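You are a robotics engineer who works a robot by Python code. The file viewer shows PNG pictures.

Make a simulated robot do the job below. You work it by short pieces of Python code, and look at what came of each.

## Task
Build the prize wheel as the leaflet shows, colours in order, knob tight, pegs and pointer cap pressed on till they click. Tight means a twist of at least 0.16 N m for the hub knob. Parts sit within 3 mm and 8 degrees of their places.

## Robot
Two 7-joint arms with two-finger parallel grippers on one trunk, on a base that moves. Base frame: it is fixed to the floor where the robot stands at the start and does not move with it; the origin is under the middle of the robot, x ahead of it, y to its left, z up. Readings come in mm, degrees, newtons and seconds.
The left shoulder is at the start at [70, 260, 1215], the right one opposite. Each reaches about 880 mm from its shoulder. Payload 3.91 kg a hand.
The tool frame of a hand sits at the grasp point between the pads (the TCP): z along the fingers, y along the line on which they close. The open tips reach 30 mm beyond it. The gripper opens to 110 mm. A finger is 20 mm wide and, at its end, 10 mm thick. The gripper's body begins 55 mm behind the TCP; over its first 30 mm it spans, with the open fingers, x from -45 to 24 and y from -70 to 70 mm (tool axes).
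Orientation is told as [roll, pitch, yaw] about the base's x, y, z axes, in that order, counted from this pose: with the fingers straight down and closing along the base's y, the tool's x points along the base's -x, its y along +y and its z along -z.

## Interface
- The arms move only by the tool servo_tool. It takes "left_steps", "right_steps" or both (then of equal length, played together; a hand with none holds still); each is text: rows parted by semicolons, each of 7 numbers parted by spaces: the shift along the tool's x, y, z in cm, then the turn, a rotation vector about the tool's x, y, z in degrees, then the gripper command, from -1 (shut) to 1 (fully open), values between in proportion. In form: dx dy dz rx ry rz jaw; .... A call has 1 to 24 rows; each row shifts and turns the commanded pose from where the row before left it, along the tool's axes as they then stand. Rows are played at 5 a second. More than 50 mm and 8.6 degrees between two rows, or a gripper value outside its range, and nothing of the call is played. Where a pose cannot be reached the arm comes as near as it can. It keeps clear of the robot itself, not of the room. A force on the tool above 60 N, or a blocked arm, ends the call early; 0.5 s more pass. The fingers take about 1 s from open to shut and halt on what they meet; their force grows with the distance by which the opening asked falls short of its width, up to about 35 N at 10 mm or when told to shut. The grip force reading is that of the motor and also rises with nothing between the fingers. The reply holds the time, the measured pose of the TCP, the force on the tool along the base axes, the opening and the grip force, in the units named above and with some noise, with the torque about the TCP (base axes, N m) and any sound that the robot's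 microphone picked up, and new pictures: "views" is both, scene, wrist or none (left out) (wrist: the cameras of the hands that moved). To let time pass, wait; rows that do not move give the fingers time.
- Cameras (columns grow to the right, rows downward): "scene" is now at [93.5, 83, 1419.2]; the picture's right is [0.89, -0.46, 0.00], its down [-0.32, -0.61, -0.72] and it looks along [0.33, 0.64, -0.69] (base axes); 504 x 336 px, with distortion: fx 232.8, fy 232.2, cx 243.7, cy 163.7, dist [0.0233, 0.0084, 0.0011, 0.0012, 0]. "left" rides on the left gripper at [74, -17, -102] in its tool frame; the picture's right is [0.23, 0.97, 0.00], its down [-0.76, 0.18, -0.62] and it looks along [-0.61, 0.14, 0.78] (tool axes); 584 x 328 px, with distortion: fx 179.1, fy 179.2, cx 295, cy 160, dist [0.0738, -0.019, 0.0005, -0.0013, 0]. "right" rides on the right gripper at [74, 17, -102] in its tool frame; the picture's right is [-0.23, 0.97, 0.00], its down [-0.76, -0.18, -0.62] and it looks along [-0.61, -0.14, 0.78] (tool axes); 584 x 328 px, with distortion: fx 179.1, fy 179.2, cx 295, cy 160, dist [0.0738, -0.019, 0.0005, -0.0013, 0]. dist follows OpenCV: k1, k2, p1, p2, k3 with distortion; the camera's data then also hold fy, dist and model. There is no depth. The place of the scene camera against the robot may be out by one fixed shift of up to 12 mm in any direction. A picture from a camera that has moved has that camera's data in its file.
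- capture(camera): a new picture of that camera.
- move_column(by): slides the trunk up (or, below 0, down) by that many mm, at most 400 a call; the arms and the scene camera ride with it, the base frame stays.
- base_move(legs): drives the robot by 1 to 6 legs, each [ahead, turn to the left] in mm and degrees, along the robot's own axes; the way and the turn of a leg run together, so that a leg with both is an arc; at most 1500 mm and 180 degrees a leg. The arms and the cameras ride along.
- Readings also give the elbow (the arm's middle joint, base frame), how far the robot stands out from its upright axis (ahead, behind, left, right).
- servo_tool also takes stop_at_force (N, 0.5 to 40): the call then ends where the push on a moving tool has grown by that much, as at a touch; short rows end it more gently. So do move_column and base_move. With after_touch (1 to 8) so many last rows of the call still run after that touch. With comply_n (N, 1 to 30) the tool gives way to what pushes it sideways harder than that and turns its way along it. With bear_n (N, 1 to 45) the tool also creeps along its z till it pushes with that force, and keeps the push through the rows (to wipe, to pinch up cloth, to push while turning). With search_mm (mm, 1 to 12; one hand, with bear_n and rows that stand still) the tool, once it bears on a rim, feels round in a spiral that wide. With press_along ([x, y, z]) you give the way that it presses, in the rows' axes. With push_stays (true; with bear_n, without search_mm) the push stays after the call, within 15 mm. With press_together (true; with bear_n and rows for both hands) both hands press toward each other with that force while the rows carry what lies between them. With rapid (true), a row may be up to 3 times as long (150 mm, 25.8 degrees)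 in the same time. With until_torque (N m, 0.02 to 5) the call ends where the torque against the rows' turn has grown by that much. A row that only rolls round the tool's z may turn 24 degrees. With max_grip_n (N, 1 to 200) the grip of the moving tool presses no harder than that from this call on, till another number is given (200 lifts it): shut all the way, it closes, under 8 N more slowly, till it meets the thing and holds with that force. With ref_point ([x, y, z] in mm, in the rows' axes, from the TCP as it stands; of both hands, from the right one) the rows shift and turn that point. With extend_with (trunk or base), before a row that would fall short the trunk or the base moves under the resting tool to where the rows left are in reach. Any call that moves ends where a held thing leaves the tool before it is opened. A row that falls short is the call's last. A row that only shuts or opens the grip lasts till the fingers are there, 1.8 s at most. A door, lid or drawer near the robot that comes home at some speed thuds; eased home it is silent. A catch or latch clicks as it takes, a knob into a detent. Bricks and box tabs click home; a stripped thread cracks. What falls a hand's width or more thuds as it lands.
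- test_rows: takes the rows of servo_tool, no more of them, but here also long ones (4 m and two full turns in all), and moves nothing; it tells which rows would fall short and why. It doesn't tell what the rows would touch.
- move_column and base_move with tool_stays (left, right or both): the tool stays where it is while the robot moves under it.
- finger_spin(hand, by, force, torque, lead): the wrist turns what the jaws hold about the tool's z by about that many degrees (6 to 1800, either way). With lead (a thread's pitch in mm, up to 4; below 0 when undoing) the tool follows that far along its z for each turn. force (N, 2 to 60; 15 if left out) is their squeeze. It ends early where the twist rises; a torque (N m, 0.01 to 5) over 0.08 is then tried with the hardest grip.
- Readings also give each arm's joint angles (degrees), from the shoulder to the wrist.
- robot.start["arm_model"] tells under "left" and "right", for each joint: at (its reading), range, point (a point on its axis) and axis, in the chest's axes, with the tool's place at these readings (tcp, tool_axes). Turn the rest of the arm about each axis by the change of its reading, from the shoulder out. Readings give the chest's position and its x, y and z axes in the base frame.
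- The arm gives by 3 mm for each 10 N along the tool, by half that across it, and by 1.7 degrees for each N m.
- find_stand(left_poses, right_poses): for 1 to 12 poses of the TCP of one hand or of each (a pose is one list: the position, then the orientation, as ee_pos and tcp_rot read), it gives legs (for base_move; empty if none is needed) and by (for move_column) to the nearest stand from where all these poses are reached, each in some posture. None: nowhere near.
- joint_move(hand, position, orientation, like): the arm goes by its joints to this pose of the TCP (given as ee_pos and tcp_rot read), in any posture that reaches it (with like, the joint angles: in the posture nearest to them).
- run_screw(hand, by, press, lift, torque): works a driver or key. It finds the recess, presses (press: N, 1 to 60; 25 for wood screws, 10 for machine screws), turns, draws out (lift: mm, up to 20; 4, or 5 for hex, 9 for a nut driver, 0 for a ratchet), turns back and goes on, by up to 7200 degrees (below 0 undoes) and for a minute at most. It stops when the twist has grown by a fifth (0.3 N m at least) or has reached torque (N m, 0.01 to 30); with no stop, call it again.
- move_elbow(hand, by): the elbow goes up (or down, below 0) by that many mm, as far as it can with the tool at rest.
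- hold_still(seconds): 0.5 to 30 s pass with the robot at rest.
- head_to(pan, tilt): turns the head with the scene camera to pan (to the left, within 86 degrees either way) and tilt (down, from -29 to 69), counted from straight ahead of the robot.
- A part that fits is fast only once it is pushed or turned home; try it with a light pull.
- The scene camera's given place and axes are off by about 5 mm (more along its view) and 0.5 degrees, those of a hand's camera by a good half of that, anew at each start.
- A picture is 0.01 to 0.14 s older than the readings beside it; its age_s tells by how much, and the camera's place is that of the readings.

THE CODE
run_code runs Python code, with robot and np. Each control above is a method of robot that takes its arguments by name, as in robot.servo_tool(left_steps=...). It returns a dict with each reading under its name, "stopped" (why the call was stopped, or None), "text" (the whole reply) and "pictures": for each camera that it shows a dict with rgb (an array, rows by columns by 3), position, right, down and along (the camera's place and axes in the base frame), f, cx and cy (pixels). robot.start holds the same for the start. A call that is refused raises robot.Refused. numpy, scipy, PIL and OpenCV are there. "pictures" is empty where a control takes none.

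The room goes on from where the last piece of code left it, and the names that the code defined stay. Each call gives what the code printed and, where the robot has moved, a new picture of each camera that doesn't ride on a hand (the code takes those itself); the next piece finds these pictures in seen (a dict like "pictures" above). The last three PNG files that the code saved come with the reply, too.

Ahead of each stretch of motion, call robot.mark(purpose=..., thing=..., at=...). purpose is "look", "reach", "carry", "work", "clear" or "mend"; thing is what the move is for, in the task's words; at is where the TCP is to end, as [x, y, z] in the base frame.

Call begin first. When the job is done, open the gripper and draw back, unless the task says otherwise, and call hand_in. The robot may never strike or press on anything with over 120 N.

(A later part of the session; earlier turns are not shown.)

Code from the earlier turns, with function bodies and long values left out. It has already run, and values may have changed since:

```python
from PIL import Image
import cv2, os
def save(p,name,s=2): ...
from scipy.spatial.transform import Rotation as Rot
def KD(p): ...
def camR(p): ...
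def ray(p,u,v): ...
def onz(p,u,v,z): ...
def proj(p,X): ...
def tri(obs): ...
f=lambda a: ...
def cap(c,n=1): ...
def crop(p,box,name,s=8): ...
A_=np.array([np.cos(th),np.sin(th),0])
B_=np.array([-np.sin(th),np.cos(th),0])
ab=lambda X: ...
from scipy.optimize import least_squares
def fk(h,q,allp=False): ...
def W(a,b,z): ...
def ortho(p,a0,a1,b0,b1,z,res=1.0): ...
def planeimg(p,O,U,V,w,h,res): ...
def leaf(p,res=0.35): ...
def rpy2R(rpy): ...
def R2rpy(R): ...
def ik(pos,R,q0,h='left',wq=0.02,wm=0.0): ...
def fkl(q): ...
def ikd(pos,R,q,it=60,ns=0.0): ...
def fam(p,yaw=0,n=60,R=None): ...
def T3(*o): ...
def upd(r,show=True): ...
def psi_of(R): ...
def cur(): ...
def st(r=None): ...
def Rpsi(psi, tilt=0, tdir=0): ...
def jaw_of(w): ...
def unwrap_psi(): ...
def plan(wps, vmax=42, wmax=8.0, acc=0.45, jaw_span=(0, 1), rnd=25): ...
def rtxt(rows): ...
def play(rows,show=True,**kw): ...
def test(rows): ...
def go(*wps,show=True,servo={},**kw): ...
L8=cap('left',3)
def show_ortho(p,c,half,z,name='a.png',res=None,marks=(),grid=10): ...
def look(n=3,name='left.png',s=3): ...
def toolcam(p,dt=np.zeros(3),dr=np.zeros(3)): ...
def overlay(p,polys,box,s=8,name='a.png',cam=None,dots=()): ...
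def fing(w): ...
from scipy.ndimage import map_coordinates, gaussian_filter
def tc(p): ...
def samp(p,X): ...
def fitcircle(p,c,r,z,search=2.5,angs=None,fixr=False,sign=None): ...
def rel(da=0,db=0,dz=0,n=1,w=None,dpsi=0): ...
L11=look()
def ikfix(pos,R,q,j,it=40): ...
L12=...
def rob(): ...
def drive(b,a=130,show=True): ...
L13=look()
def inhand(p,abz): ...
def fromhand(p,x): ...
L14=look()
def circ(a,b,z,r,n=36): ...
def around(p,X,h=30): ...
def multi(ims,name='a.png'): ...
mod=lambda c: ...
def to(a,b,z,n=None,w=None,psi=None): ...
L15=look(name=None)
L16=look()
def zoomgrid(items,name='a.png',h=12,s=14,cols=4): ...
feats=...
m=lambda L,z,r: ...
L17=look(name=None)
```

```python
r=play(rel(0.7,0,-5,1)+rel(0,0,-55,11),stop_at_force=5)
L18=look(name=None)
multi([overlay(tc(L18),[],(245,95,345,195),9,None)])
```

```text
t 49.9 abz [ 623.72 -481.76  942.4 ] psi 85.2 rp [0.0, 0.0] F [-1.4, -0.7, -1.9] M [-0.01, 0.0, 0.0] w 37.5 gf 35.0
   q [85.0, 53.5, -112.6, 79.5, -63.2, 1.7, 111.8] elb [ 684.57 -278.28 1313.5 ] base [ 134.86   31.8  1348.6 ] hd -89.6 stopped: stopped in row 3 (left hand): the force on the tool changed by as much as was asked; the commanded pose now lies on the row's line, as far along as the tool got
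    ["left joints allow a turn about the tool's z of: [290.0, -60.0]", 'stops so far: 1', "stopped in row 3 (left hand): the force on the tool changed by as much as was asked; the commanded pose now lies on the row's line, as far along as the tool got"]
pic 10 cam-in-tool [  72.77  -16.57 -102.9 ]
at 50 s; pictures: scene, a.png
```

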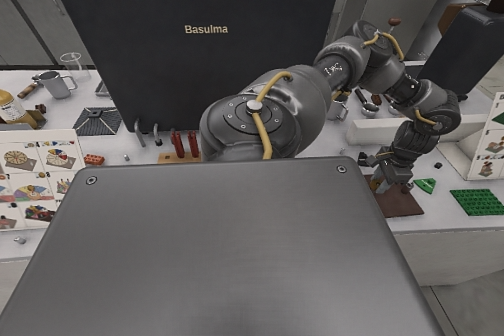

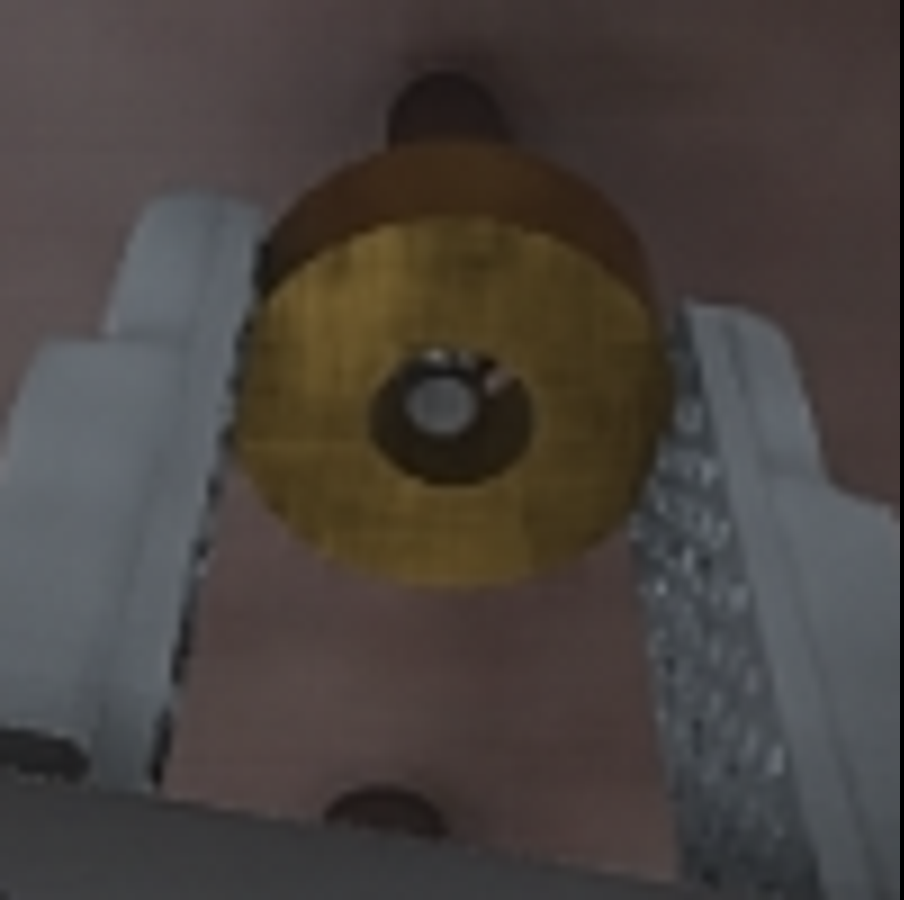

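```python
r=play(rel(-1.1,0.9,0,1)+rel(0,0,-57,12),stop_at_force=7)
L19=look(name=None)
multi([overlay(tc(L19),[],(245,95,345,195),9,None)])
```

```text
t 52.9 abz [ 622.09 -481.3   894.2 ] psi 85.2 rp [0.1, -0.1] F [4.1, 0.2, -0.8] M [-0.02, -0.1, -0.03] w 37.5 gf 34.5
   q [78.5, 51.0, -112.2, 74.3, -58.0, 0.9, 109.9] elb [ 672.98 -287.45 1282.8 ] base [ 134.91   31.71 1348.5 ] hd -89.6 stopped: stopped in row 13 (left hand): the force on the tool changed by as much as was asked; the commanded pose now lies on the row's line, as far along as the tool got
    ["left joints allow a turn about the tool's z of: [290.0, -70.0]", 'stops so far: 1', "stopped in row 13 (left hand): the force on the tool changed by as much as was asked; the commanded pose now lies on the row's line, as far along as the tool got"]
pic 11 cam-in-tool [  73.25  -17.56 -103.46]
at 53 s; pictures: scene, a.png
```

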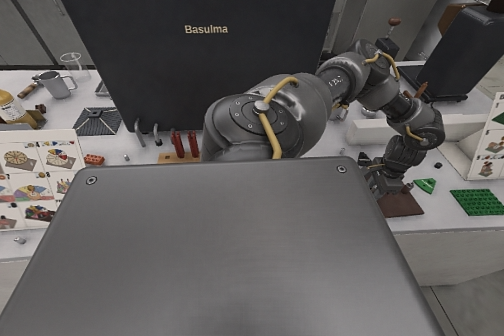

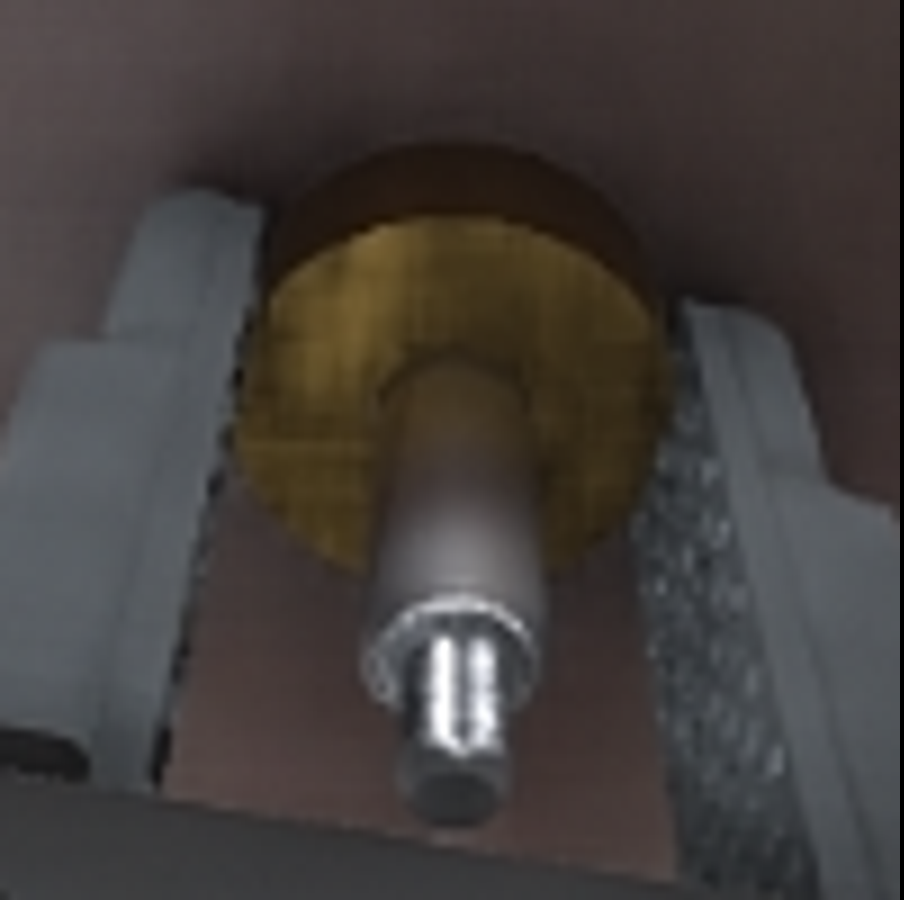

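```python
def cpx(x,y,box,s): return box[0]+(x+.5)/s-.5, box[1]+(y+.5)/s-.5
o,d=ray(toolcam(L19),*cpx(453,797,(245,95),9)); s1=-d[0]/d[2]; print(d,s1,d[1]/d[2])
for H in (60,62.5,64): D=H*s1/(s1-0.5576); print(H,D,'zbot',D-102,'x',74-0.5576*D,'y top',-17+d[1]/d[2]*(D-H))
def mc(x,y,z,r): return np.array([[x+r*np.cos(t),y+r*np.sin(t),z] for t in np.linspace(0,2*np.pi,37)])
ims=[]
for k,zb in ((1.0,31.7),(1.025,35.0)):
    x=74-0.5576*(zb+102); y=-17+17*k
    ims.append(overlay(L19,[mc(x,y,zb,19.5*k),mc(x,y,zb-13.5*k,19.5*k),mc(x,y,zb-13.5*k,6.8*k),mc(x,y,zb-48,6.8*k),mc(x,y,zb-62.5,3)],(255,100,335,195),9,None,toolcam(L19)))
multi(ims)
```

```text
[-0.7   0.16  0.7 ] 1.0066724727550997 0.23154003066559847
60 134.50022441755215 zbot 32.50022441755215 x -0.9973251352270722 y top 0.2497842462339932
62.5 140.10440043495015 zbot 38.10440043495015 x -4.122213682528198 y top 0.9685252564937414
64 143.46690604538895 zbot 41.46690604538895 x -5.997146810908873 y top 1.3997698626495918
at 53 s; pictures: a.png
```

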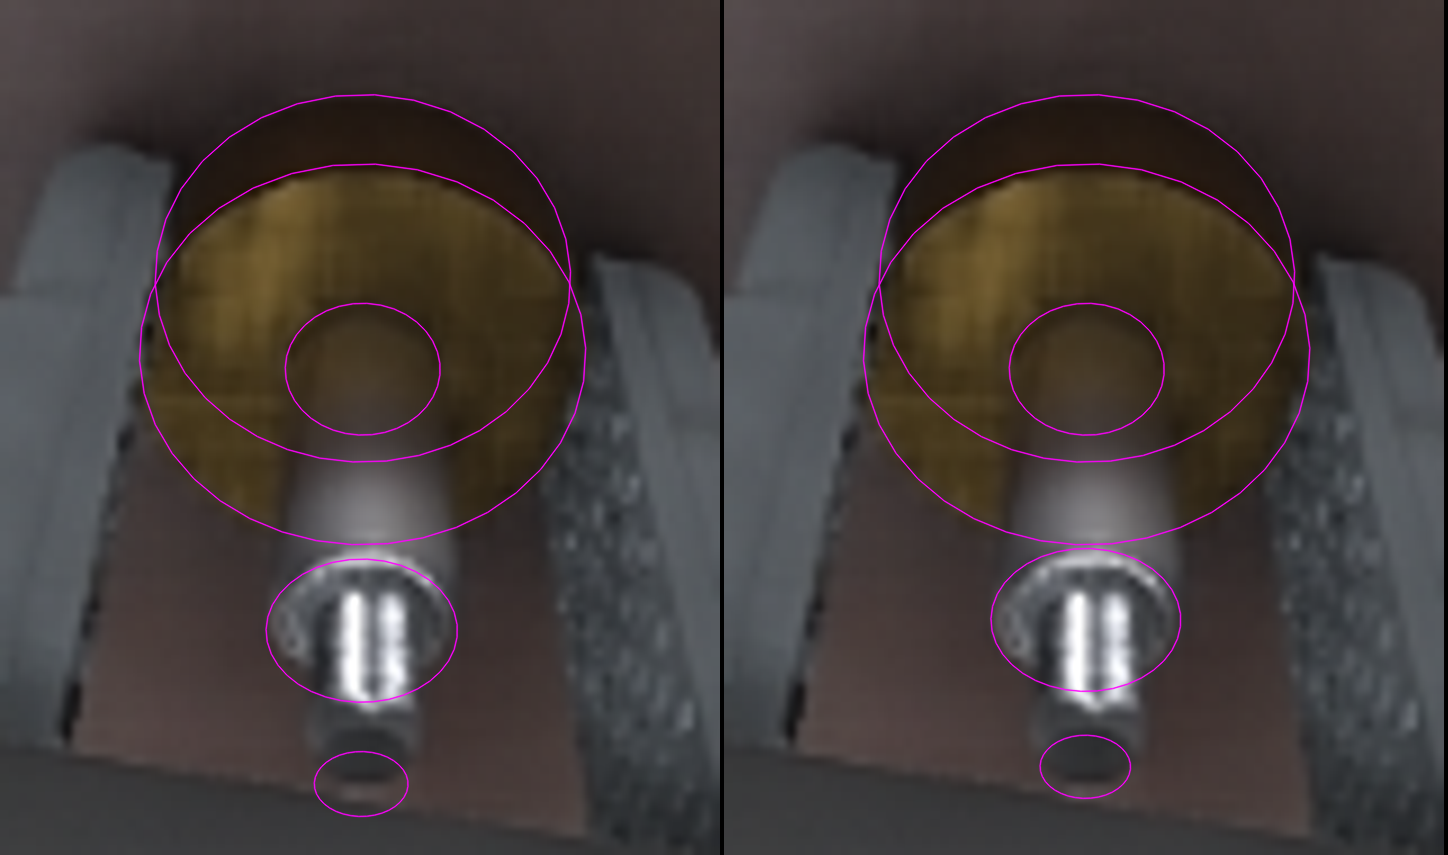

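```python
def fitline(p,P0,P1,z,search=3,n=25):
    P0=np.array(P0,float);P1=np.array(P1,float); t=(P1-P0)/np.linalg.norm(P1-P0); nn=np.array([-t[1],t[0]])
    s=np.linspace(0,1,n); rr=np.arange(-search,search+.01,0.1)
    Q=P0+s[:,None,None]*(P1-P0)+rr[None,:,None]*nn
    I=samp(p,Q[...,:1]*A_+Q[...,1:]*B_+np.array([0,0,z])); g=np.linalg.norm(np.gradient(gaussian_filter(I,(0,2,0)),axis=1),axis=2)
    off=rr[g.argmax(1)]; r=least_squares(lambda x:x[0]+x[1]*s-off,[np.median(off),0],loss='soft_l1',f_scale=0.2)
    return P0+r.x[0]*nn,P1+(r.x[0]+r.x[1])*nn,np.median(np.abs(r.fun))
def avgc(p):
    q=tc(p); q['position']=(q['position']+p['position'])/2
    U,_,Vt=np.linalg.svd(camR(q)+camR(p)); q['right'],q['down'],q['along']=(U@Vt).T; return q
for L in (L14,L16,L15,L17,L18,L19):
    q=avgc(L); l=fitline(q,(533,-420),(535,-480),860,8); r=fitline(q,(703,-420),(705,-480),860,8)
    print(L['id'],'camz %.1f'%q['position'][2],l[0],l[1],r[0],r[1],'width %.2f'%((r[0][0]+r[1][0]-l[0][0]-l[1][0])/2),'mid %.2f'%((r[0][0]+r[1][0]+l[0][0]+l[1][0])/4),round(l[2],2),round(r[2],2))
show_ortho(avgc(L19),(622,-480),120,860)
```

```text
6 camz 1085.8 [ 535.9 -419.9] [ 538.59 -479.88] [ 703.84 -419.97] [ 707.29 -479.92] width 168.32 mid 621.41 0.11 0.17
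8 camz 1063.1 [ 535.46 -419.92] [ 538.11 -479.9 ] [ 703.29 -419.99] [ 706.96 -479.93] width 168.34 mid 620.96 0.14 0.09
7 camz 1058.4 [ 534.6  -419.95] [ 537.09 -479.93] [ 703.22 -419.99] [ 706.61 -479.95] width 169.07 mid 620.38 0.1 0.13
9 camz 1049.4 [ 534.98 -419.93] [ 537.48 -479.92] [ 703.39 -419.99] [ 706.84 -479.94] width 168.88 mid 620.67 0.11 0.07
10 camz 1044.8 [ 535.8  -419.91] [ 538.25 -479.89] [ 703.7  -419.98] [ 707.15 -479.93] width 168.40 mid 621.23 0.09 0.09
11 camz 996.8 [ 535.33 -419.92] [ 537.82 -479.91] [ 702.7  -420.01] [ 706.16 -479.96] width 167.85 mid 620.50 0.05 0.05
at 53 s; pictures: a.png
```

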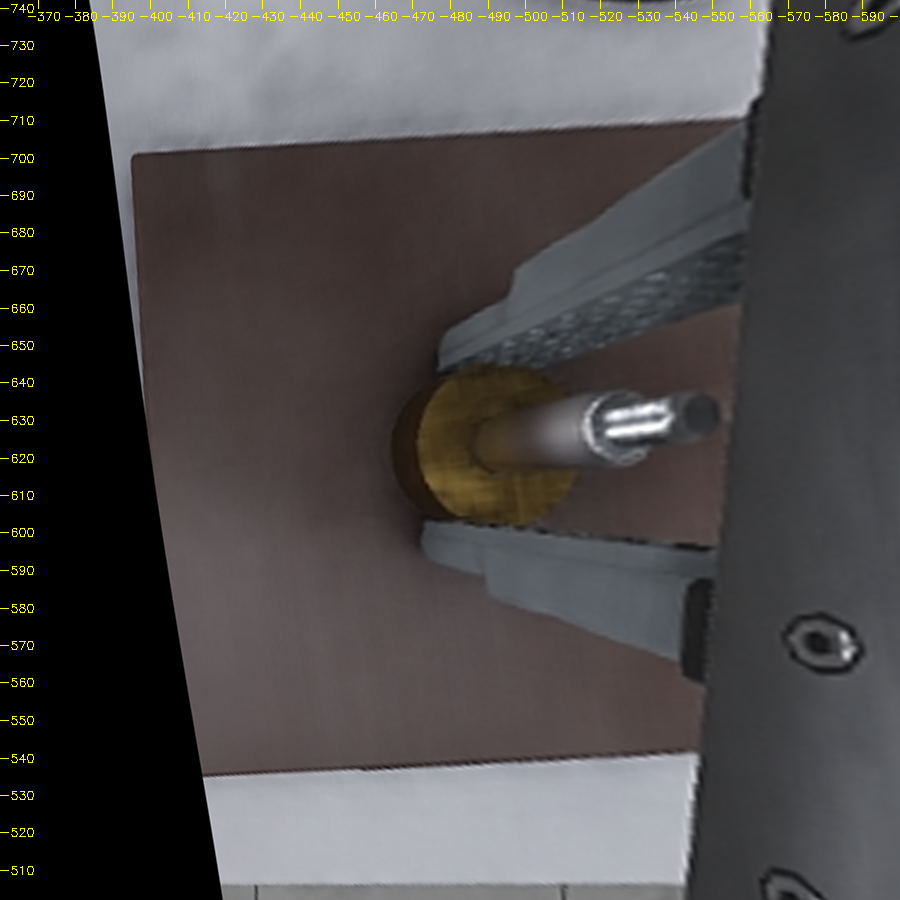

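```python
robot.mark(purpose="clear",thing="washer",at=list(W(622,-481,970)))
play(rel(0,0,-1,1,w=54),show=False)
robot.mark(purpose="reach",thing="wheel",at=list(W(690,-246,900)))
rows=plan([dict(p=(622,-481,975),r=30),dict(p=(686,-235,985),w=56,psi=85)]); t=test(rows)
if 'every row is in reach' in t['text']:
    play(rows); L20=look(); show_ortho(avgc(L20),(690,-246),110,856)
```

```text
10 every row is in reach
t 56.2 abz [ 687.76 -237.69  985.1 ] psi 84.6 rp [0.1, 0.0] F [0.5, -0.7, -0.3] M [0.02, -0.03, -0.01] w 55.6 gf 0.1
   q [84.4, 93.5, -107.5, 119.7, -69.5, -10.9, 108.4] elb [ 774.49  -38.8  1334.5 ] base [ 133.61   31.78 1345.7 ] hd -89.6 stopped: None
    ["left joints allow a turn about the tool's z of: [280.0, -60.0]", 'stops so far: 1']
pic 12 cam-in-tool [  73.7   -18.53 -102.23]
at 56 s; pictures: scene, left.png, a.png
```

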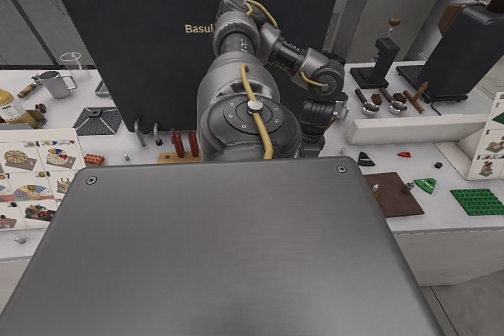

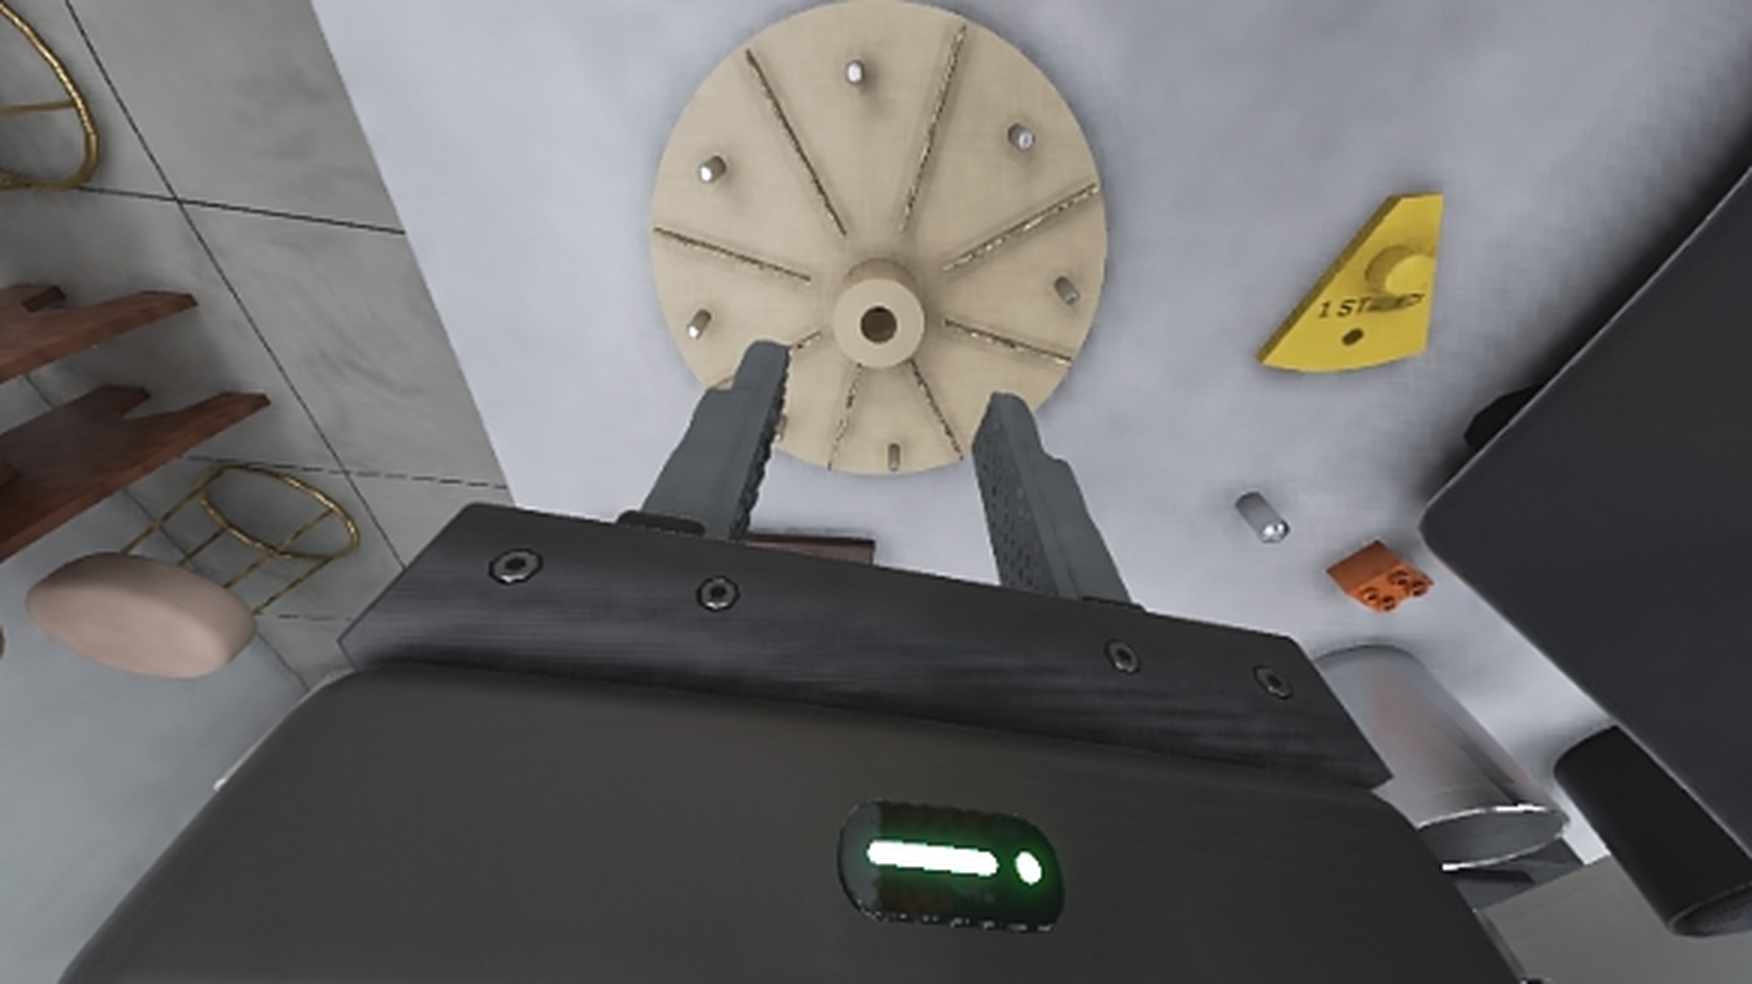

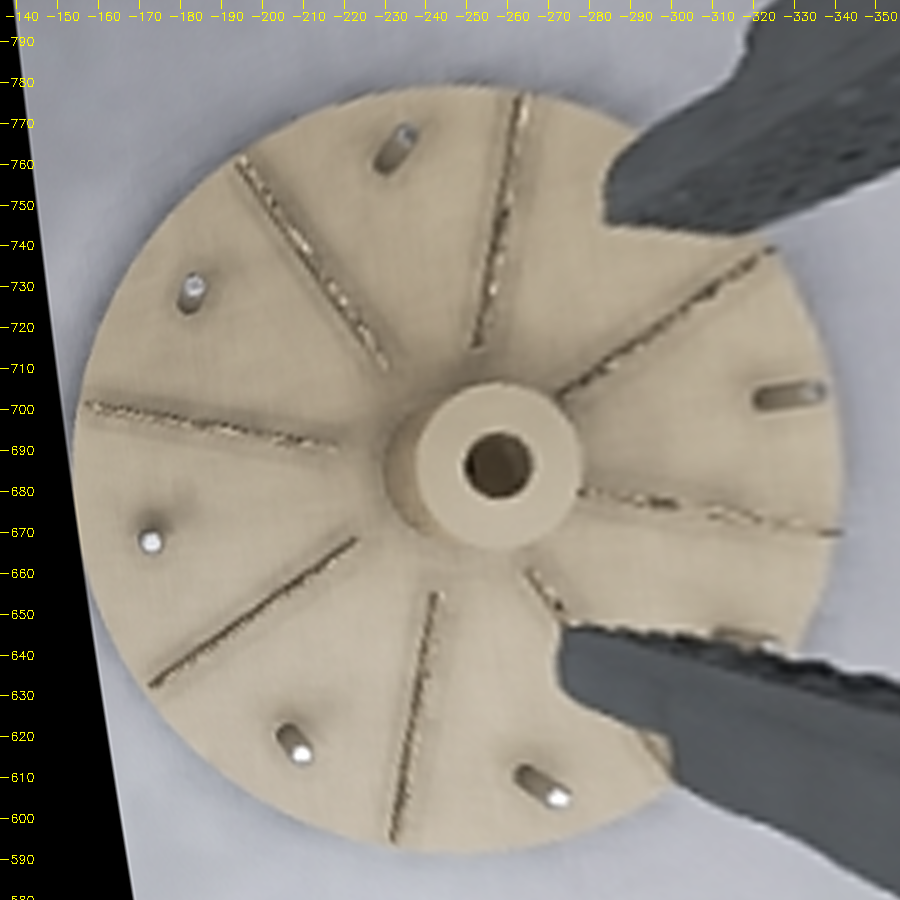

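```python
def edgepts(p,c,r,z,angs,search=2.5):
    angs=np.radians(angs); rr=r+np.arange(-search,search+.01,0.1)
    a=c[0]+np.outer(np.cos(angs),rr); b=c[1]+np.outer(np.sin(angs),rr)
    X=a[...,None]*A_+b[...,None]*B_+np.array([0,0,z]); I=samp(p,X)
    g=np.linalg.norm(np.gradient(gaussian_filter(I,(0,2,0)),axis=1),axis=2); k=g.argmax(1)
    return proj(p,X[np.arange(len(k)),k])
def onz_many(p,uv,z):
    K,D=KD(p); x=cv2.undistortPointsIter(np.array(uv,float).reshape(-1,1,2),K,D,None,None,(3,50,1e-9)).reshape(-1,2)
    d=np.c_[x,np.ones(len(x))]@camR(p).T; o=np.array(p['position']); X=o+d*((z-o[2])/d[:,2])[:,None]
    return np.c_[X@A_,X@B_]
q=avgc(L20)
E=edgepts(q,(685.5,-248),94,856,np.r_[np.arange(-20,210,3),np.arange(252,300,3)])
Hh=edgepts(q,(685.5,-248),7.4,880,np.arange(0,360,10),2); Ho=edgepts(q,(685.5,-248),18,880,np.arange(150,390,8),2)
pins=[(855,74),(1026,139),(1069,297),(894,465),(694,330),(706,174)]
zoomgrid([(L20,f(u),f(v)) for u,v in pins],cols=6,h=8,s=16)
def tilted(q,t):
    q2=dict(q); Rr=Rot.from_rotvec(np.radians(t[0])*q_R[:,0]+np.radians(t[1])*q_R[:,1]).as_matrix(); q2['right'],q2['down'],q2['along']=(Rr@camR(q)).T; return q2
q_R=L20['tR']
def res(x,free=True):
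    qq=tilted(q,x[:2] if free else (0,0)); c=x[2:4]
    e=onz_many(qq,E,856); h=onz_many(qq,Hh,x[5]); ho=onz_many(qq,Ho,x[5]); pp=onz_many(qq,[(f(u),f(v)) for u,v in pins],x[8])
    an=np.radians(x[10]+np.array([0,-45,-90,-180,90,45]))
    return np.r_[np.linalg.norm(e-c,axis=1)-x[4],np.linalg.norm(h-c,axis=1)-x[6],np.linalg.norm(ho-c,axis=1)-x[7],(pp-c-x[9]*np.c_[np.cos(an),np.sin(an)]).ravel()*2]
for free in (False,True):
    s=least_squares(res,[0,0,685.5,-248,94,880,7.4,18,870,77,102],args=(free,),loss='soft_l1',f_scale=0.3); print(s.x,np.sqrt(np.mean(s.fun**2)),s.fun[-12:]/2)
```

```text
[   0.    -21.84  685.28 -247.6    93.87  880.73    7.28   18.1   870.91   77.07  102.86] 0.35649239491707013 [ 0.36 -0.13  0.64  0.5  -0.5   0.01  0.09 -0.03 -0.    0.14 -0.16 -0.16]
[   0.11    0.15  684.88 -246.75   93.72  881.13    7.26   18.03  871.16   76.83  102.88] 0.3568490812062538 [ 0.4  -0.12  0.76  0.48 -0.43 -0.03  0.08  0.03 -0.06  0.08 -0.22 -0.19]
at 56 s; pictures: a.png
```

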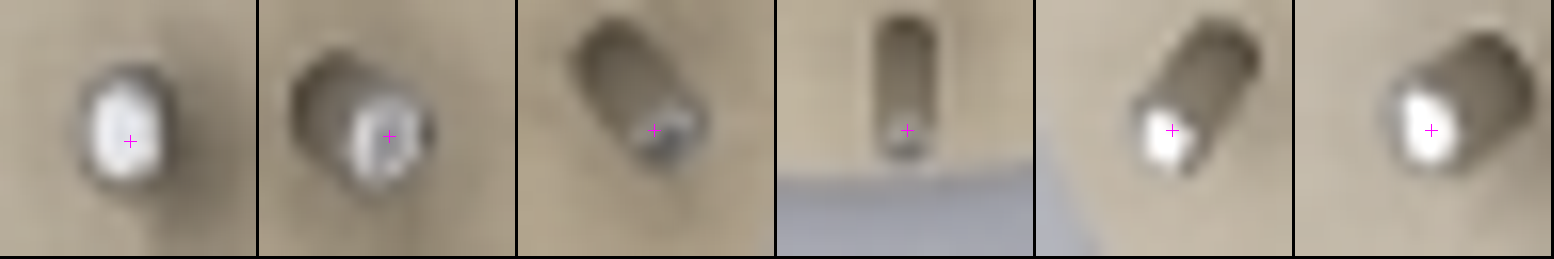

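```python
go(dict(p=(685.2,-247.0,893),psi=85,w=52))
L21=look(name=None)
def fithub(L,c,z):
    q=avgc(L); ps=psi_of(L['tR'])
    return fitcircle(q,c,7.3,z,2.5),fitcircle(q,c,18,z,2.5,angs=np.r_[np.arange(ps+120,ps+240,5),np.arange(ps-50,ps+50,5)])
for z in (878,881,884): print(z,*fithub(L21,(685.2,-247.4+(z-881)*.6),z))
for z in (853,856,859): print(z,fitcircle(avgc(L21),(685.2,-247.4),94,z,4,angs=np.arange(-10,200,3)))
save(L21,'left.png',3)
```

```text
t 57.5 abz [ 687.63 -246.02  892.7 ] psi 84.9 rp [0.0, -0.1] F [0.2, 0.1, 5.4] M [0.09, -0.13, 0.04] w 51.7 gf 0.1
   q [78.8, 83.9, -123.6, 108.5, -47.0, -14.1, 103.9] elb [ 770.93  -94.41 1319.3 ] base [ 133.49   32.4  1347.9 ] hd -89.6 stopped: None
    ["left joints allow a turn about the tool's z of: [270.0, -60.0]", 'stops so far: 1']
pic 13 cam-in-tool [  73.2   -18.4  -103.83]
878 [ 685.12 -250.      7.59    0.09] [ 685.16 -249.95   18.77    0.19]
881 [ 684.9  -247.99    7.39    0.09] [ 684.99 -248.02   18.29    0.26]
884 [ 684.68 -245.96    7.2     0.08] [ 684.77 -246.     17.82    0.22]
853 [ 685.17 -249.05   96.09    0.14]
856 [ 685.   -247.37   94.06    0.12]
859 [ 684.84 -245.84   92.12    0.16]
at 58 s; pictures: scene, left.png
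```

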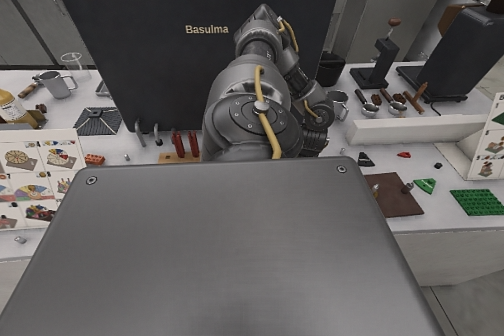

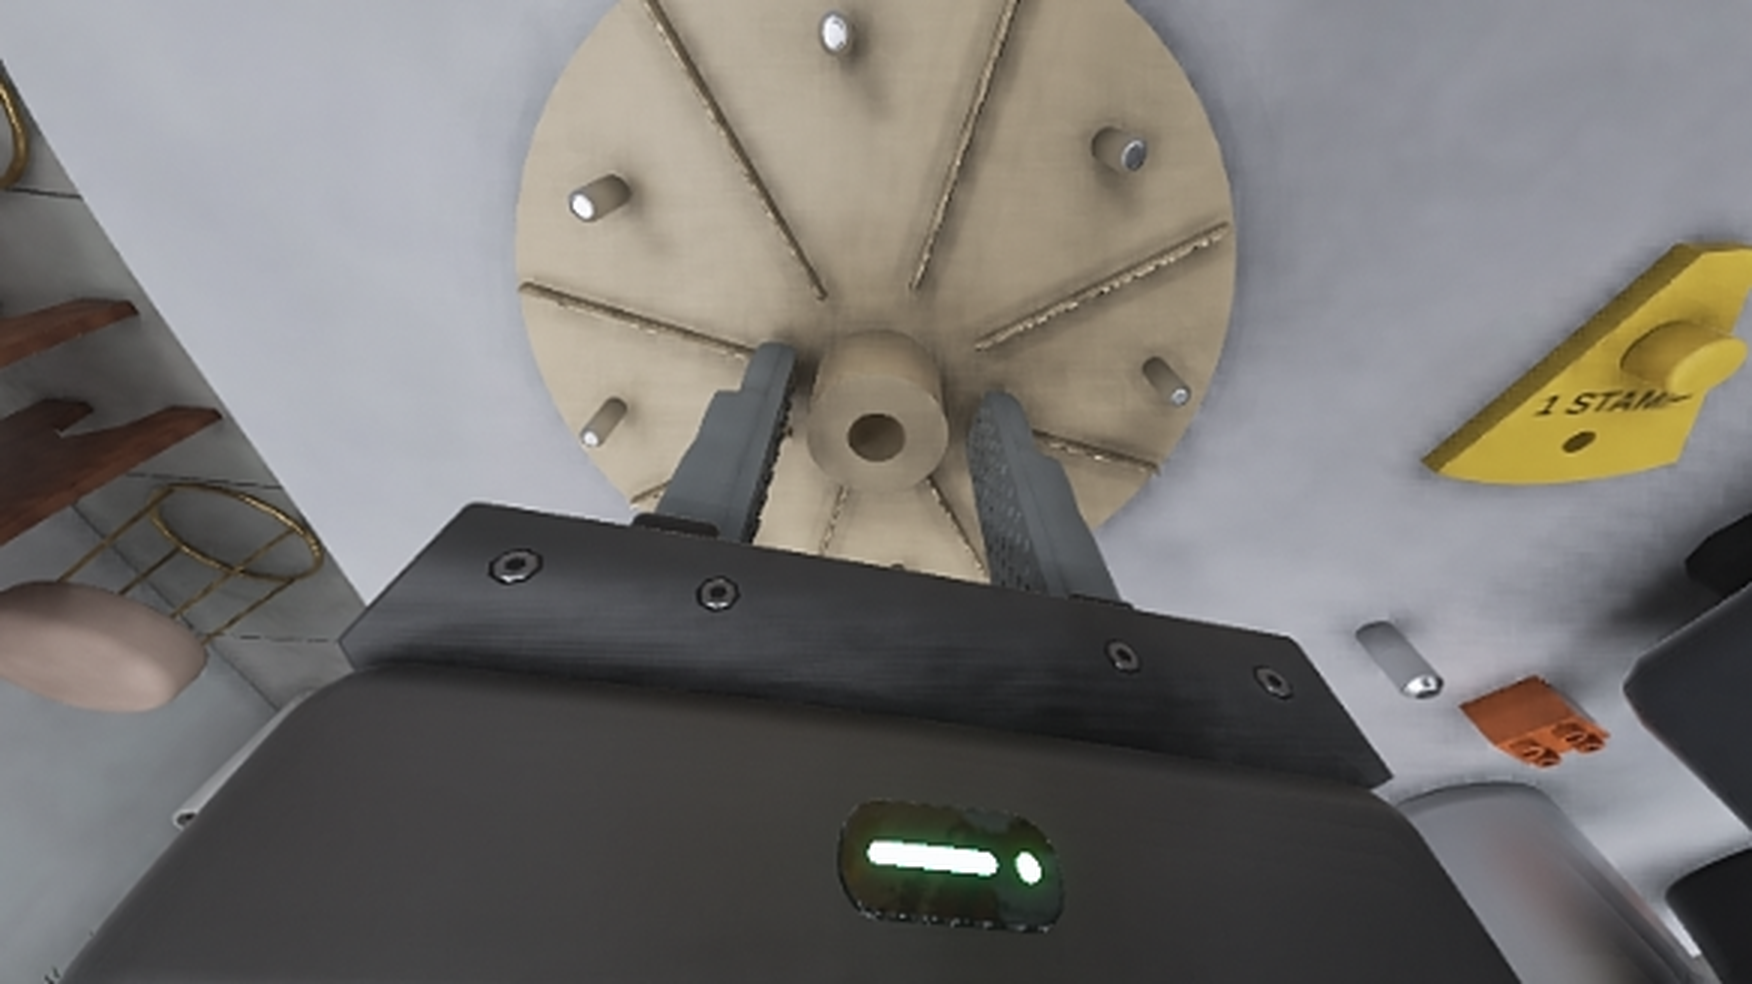

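```python
play(rel(-1.8,-1.0,5,1)+[np.r_[0,0,0,0,0,0,-1]])
L22=look(name=None)
def wheel_in_hand(L,zd):
    q=tc(L); ps=psi_of(L['tR']); c0=fromhand(L,(0,0,zd))
    d=fitcircle(q,c0,94,c0[2],5,angs=np.r_[np.arange(ps-100,ps-20,3),np.arange(ps+20,ps+110,3)])
    c1=fromhand(L,(0,0,zd-25)); h=fitcircle(q,c1,7.3,c1[2],3)
    return inhand(L,(d[0],d[1],c0[2])),d[2:],inhand(L,(h[0],h[1],c1[2])),h[2:]
for zd in (38,40,42): print(wheel_in_hand(L22,zd))
print(wheel_in_hand(L21,36.5))
```

```text
t 58.5 abz [ 685.07 -247.58  896.1 ] psi 84.9 rp [0.0, 0.0] F [-0.7, -0.5, -0.2] M [0.12, -0.01, 0.05] w 35.3 gf 34.9
   q [79.1, 84.1, -123.0, 109.3, -48.1, -14.3, 104.6] elb [ 769.11  -91.99 1317.7 ] base [ 134.28   30.78 1347.5 ] hd -89.6 stopped: None
    ["left joints allow a turn about the tool's z of: [270.0, -60.0]", 'stops so far: 1']
pic 14 cam-in-tool [  74.36  -17.86 -103.6 ]
(array([ 2.4 ,  0.31, 38.  ]), array([92.24,  0.09]), array([ 2.45,  0.18, 13.  ]), array([7.22, 0.1 ]))
(array([ 1.32,  0.58, 40.  ]), array([93.57,  0.11]), array([ 1.21,  0.47, 15.  ]), array([7.35, 0.09]))
(array([ 0.31,  0.82, 42.  ]), array([94.88,  0.12]), array([-0.04,  0.77, 17.  ]), array([7.47, 0.09]))
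(array([-0.78, -2.19, 36.5 ]), array([93.36,  0.09]), array([-1.19, -2.22, 11.5 ]), array([7.32, 0.09]))
at 59 s; pictures: scene
```

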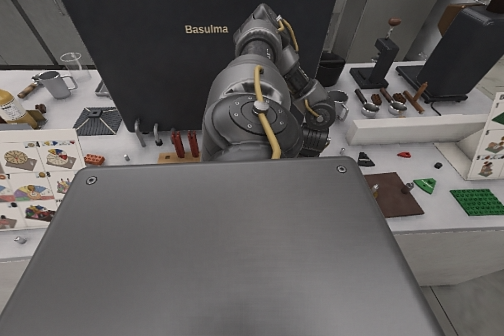

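```python
AX=np.array([622.4,-484.2])
def tcp_for(target,off,psi):
    x=np.array([np.cos(np.radians(psi)),np.sin(np.radians(psi))]); y=np.array([x[1],-x[0]])
    return np.array(target[:2])-off[0]*x-off[1]*y
T=tcp_for(AX,(0.8,0.7),75); print(T)
robot.mark(purpose="carry",thing="wheel",at=list(W(T[0],T[1],920)))
rows=plan([dict(p=(685,-247.5,990),r=50),dict(p=(T[0],T[1],992),psi=75,r=15),dict(p=(T[0],T[1],975))]); t=test(rows)
if 'every row is in reach' in t['text']:
    play(rows); L23=look(); print(wheel_in_hand(L23,41))
```

```text
[ 621.52 -484.79]
10 every row is in reach
t 61.0 abz [ 622.71 -485.66  974.7 ] psi 75.0 rp [-0.2, 0.1] F [-1.4, 0.1, -4.5] M [-0.01, 0.0, -0.01] w 35.3 gf 34.9
   q [87.1, 54.2, -110.1, 80.6, -67.6, 2.1, 101.7] elb [ 686.24 -276.76 1329.7 ] base [ 135.3    32.85 1354.1 ] hd -89.6 stopped: None
    ["left joints allow a turn about the tool's z of: [280.0, -70.0]", 'stops so far: 1']
pic 15 cam-in-tool [  74.18  -16.42 -104.21]
(array([ 1.13,  0.38, 41.  ]), array([94.16,  0.16]), array([ 0.59,  0.6 , 16.  ]), array([7.4 , 0.08]))
at 61 s; pictures: scene, left.png
```

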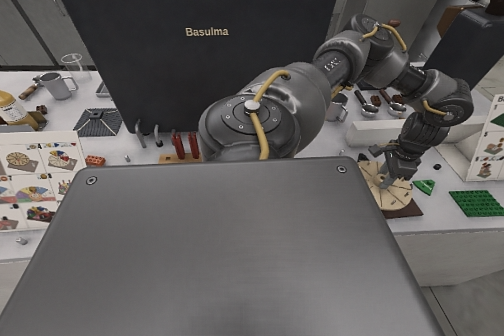

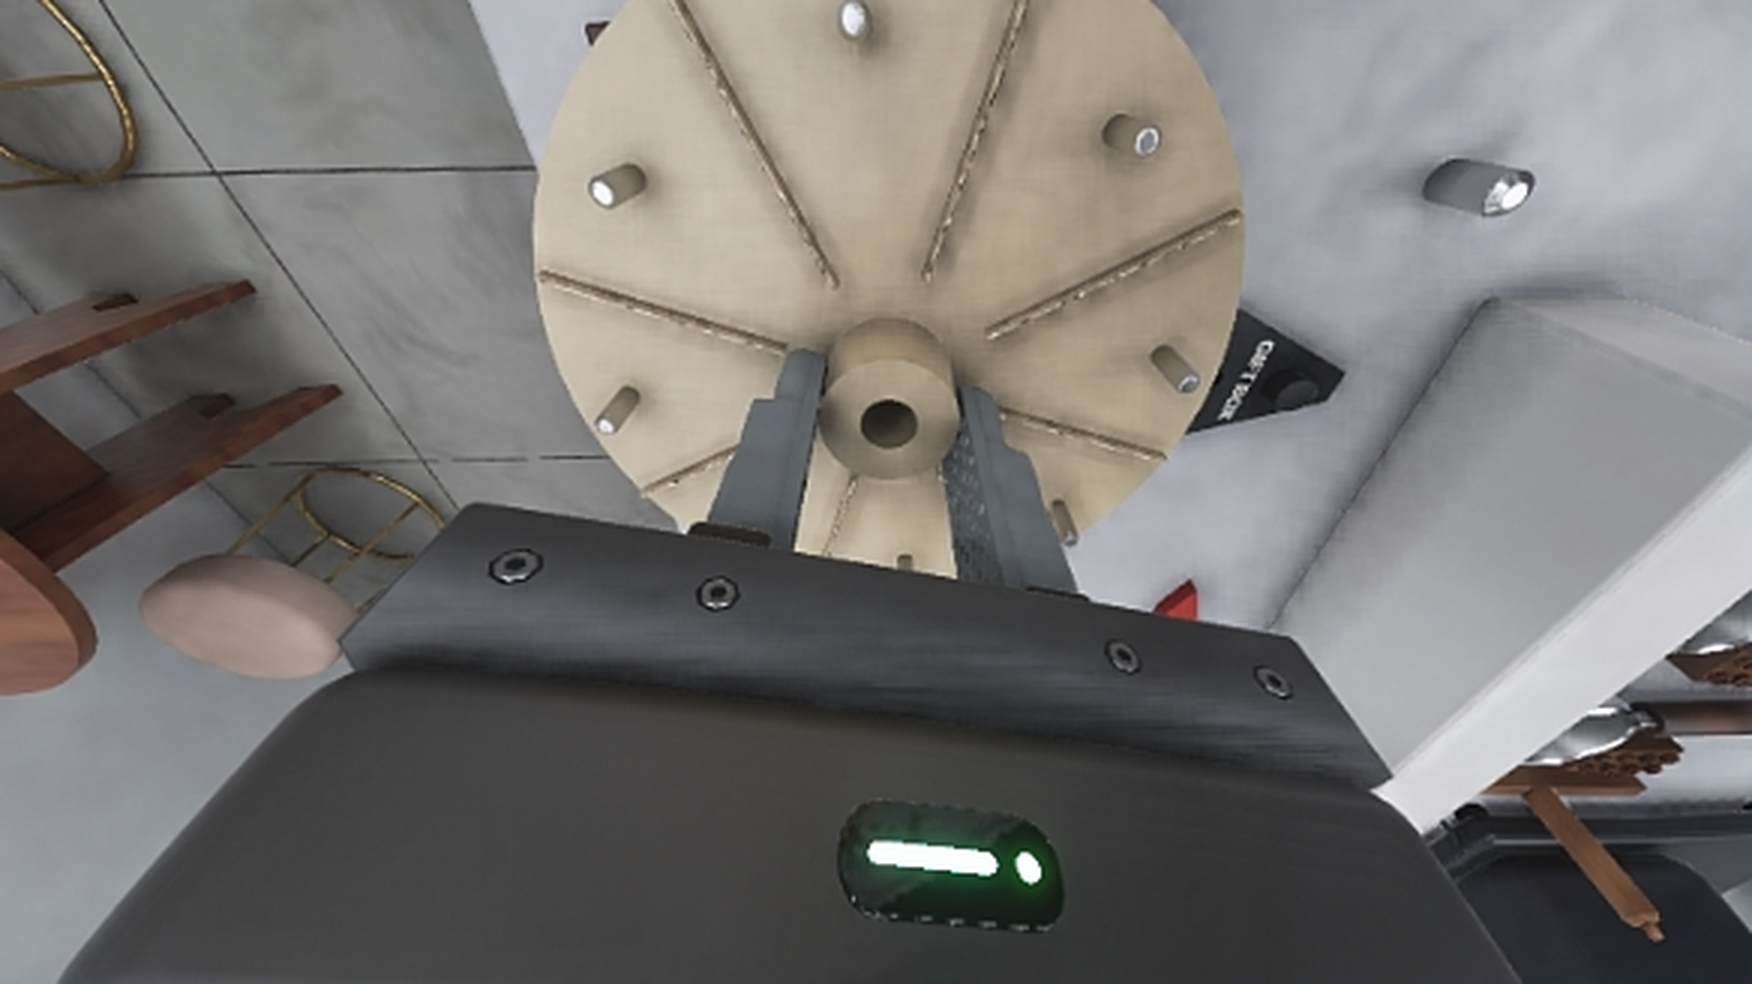

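```python
r=play(rel(-1.2,0.6,-4,1)+rel(0,0,-55,11),stop_at_force=7)
L24=look(name=None)
multi([overlay(tc(L24),[],(245,95,345,195),9,None)])
```

```text
t 64.2 abz [ 620.41 -484.43  922.3 ] psi 75.1 rp [0.0, 0.1] F [2.8, -0.2, -2.1] M [0.02, -0.13, 0.02] w 35.3 gf 34.9
   q [80.2, 51.8, -110.0, 75.5, -61.8, 0.7, 99.7] elb [ 673.52 -285.77 1299.2 ] base [ 133.91   30.23 1354.3 ] hd -89.6 stopped: stopped in row 12 (left hand): the force on the tool changed by as much as was asked; the commanded pose now lies on the row's line, as far along as the tool got
    ["left joints allow a turn about the tool's z of: [280.0, -80.0]", 'stops so far: 1', "stopped in row 12 (left hand): the force on the tool changed by as much as was asked; the commanded pose now lies on the row's line, as far along as the tool got"]
pic 16 cam-in-tool [  72.65  -16.65 -102.17]
at 64 s; pictures: scene, a.png
```

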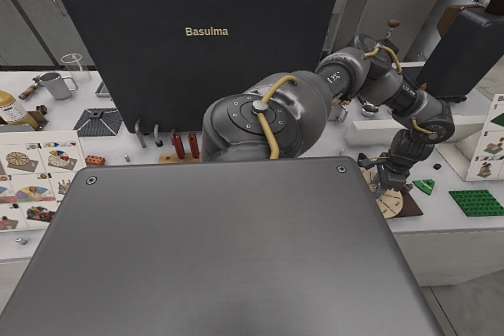

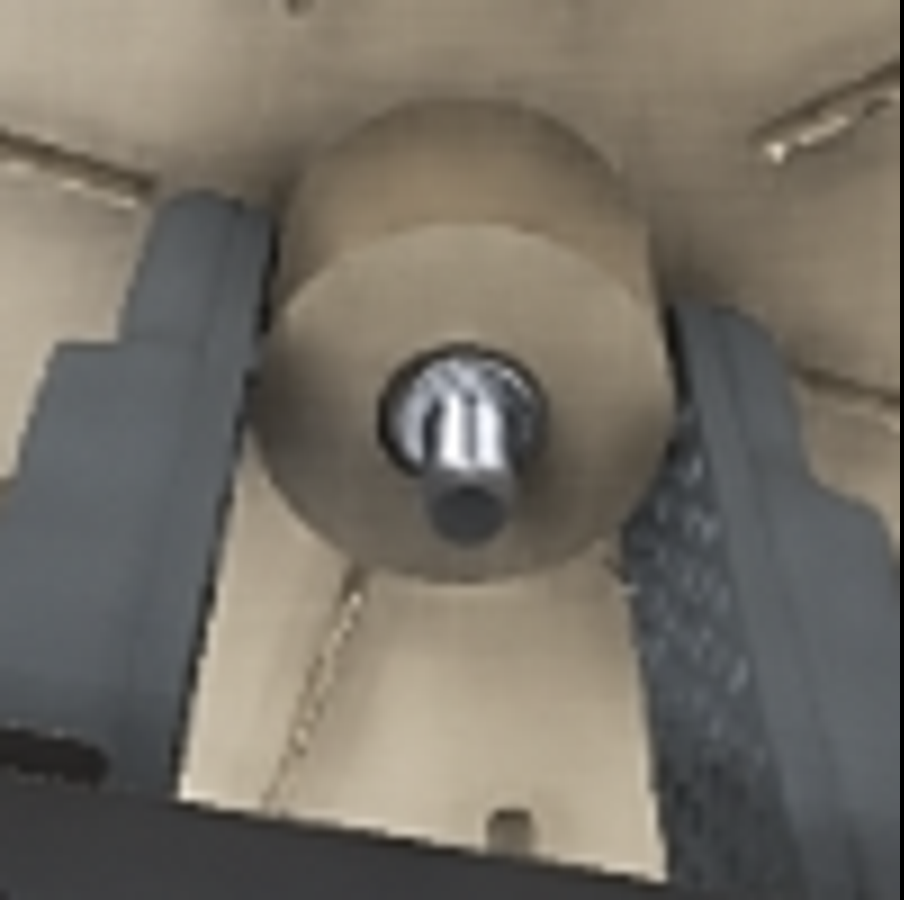

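```python
ZC=847.5
def wedge_poly(hole,ang,z,rin=22.5,rout=93.8,gap=1.3):
    u=np.array([np.cos(np.radians(ang)),np.sin(np.radians(ang))]); v=np.array([-u[1],u[0]]); c=np.array(hole[:2])-77*u
    t=np.tan(np.radians(22.5)); hw=lambda x:x*t-gap/np.cos(np.radians(22.5))
    am=np.radians(22.5)-np.arcsin(gap/rout)
    pts=[(rin,-hw(rin))]+[(rout*np.cos(x),rout*np.sin(x)) for x in np.linspace(-am,am,15)]+[(rin,hw(rin)),(rin,-hw(rin))]
    return np.array([W(*(c+x*u+y*v),z) for x,y in pts])
def wedge_model(hole,ang,z,kh=14,rk=48.3):
    u=np.array([np.cos(np.radians(ang)),np.sin(np.radians(ang))]); k=np.array(hole[:2])-(77-rk)*u
    return [wedge_poly(hole,ang,z),circ(*hole[:2],z,3.5),circ(*k,z+kh,8),circ(*k,z,8)]
for L in (L20,L21): print(ab(onz(avgc(L),*((f(1353),f(336)) if L is L20 else (f(1579),f(441))),853.5)))
print(T3((avgc(L20),1353,336),(avgc(L21),1579,441)))
print('machine corner',T3((avgc(L20),1419,525),(avgc(L21),1623,686),(avgc(L13),1198,140)))
print('face',[ab(onz(avgc(L20),f(u),f(v),880)) for u,v in ((1500,420),(1745,170))],[ab(onz(avgc(L13),f(u),f(v),880)) for u,v in ((1210,80),(1238,5))])
multi([show_ortho(avgc(L20),(885,-220),55,853.5,None,res=0.2),show_ortho(avgc(L21),(885,-220),55,853.5,None,res=0.2)])
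```

```text
[ 895.66 -238.27  853.5 ]
[ 896.88 -238.67  853.5 ]
(array([ 893.78, -237.67,  855.5 ]), array([0., 0.]))
machine corner (array([ 974.73, -322.52,  875.84]), array([0.9, 0.7, 0.2]))
face [array([ 956.09, -257.64,  880.  ]), array([ 958.17, -160.98,  880.  ])] [array([ 967.63, -302.97,  880.  ]), array([ 966.74, -281.11,  880.  ])]
at 64 s; pictures: a.png
```

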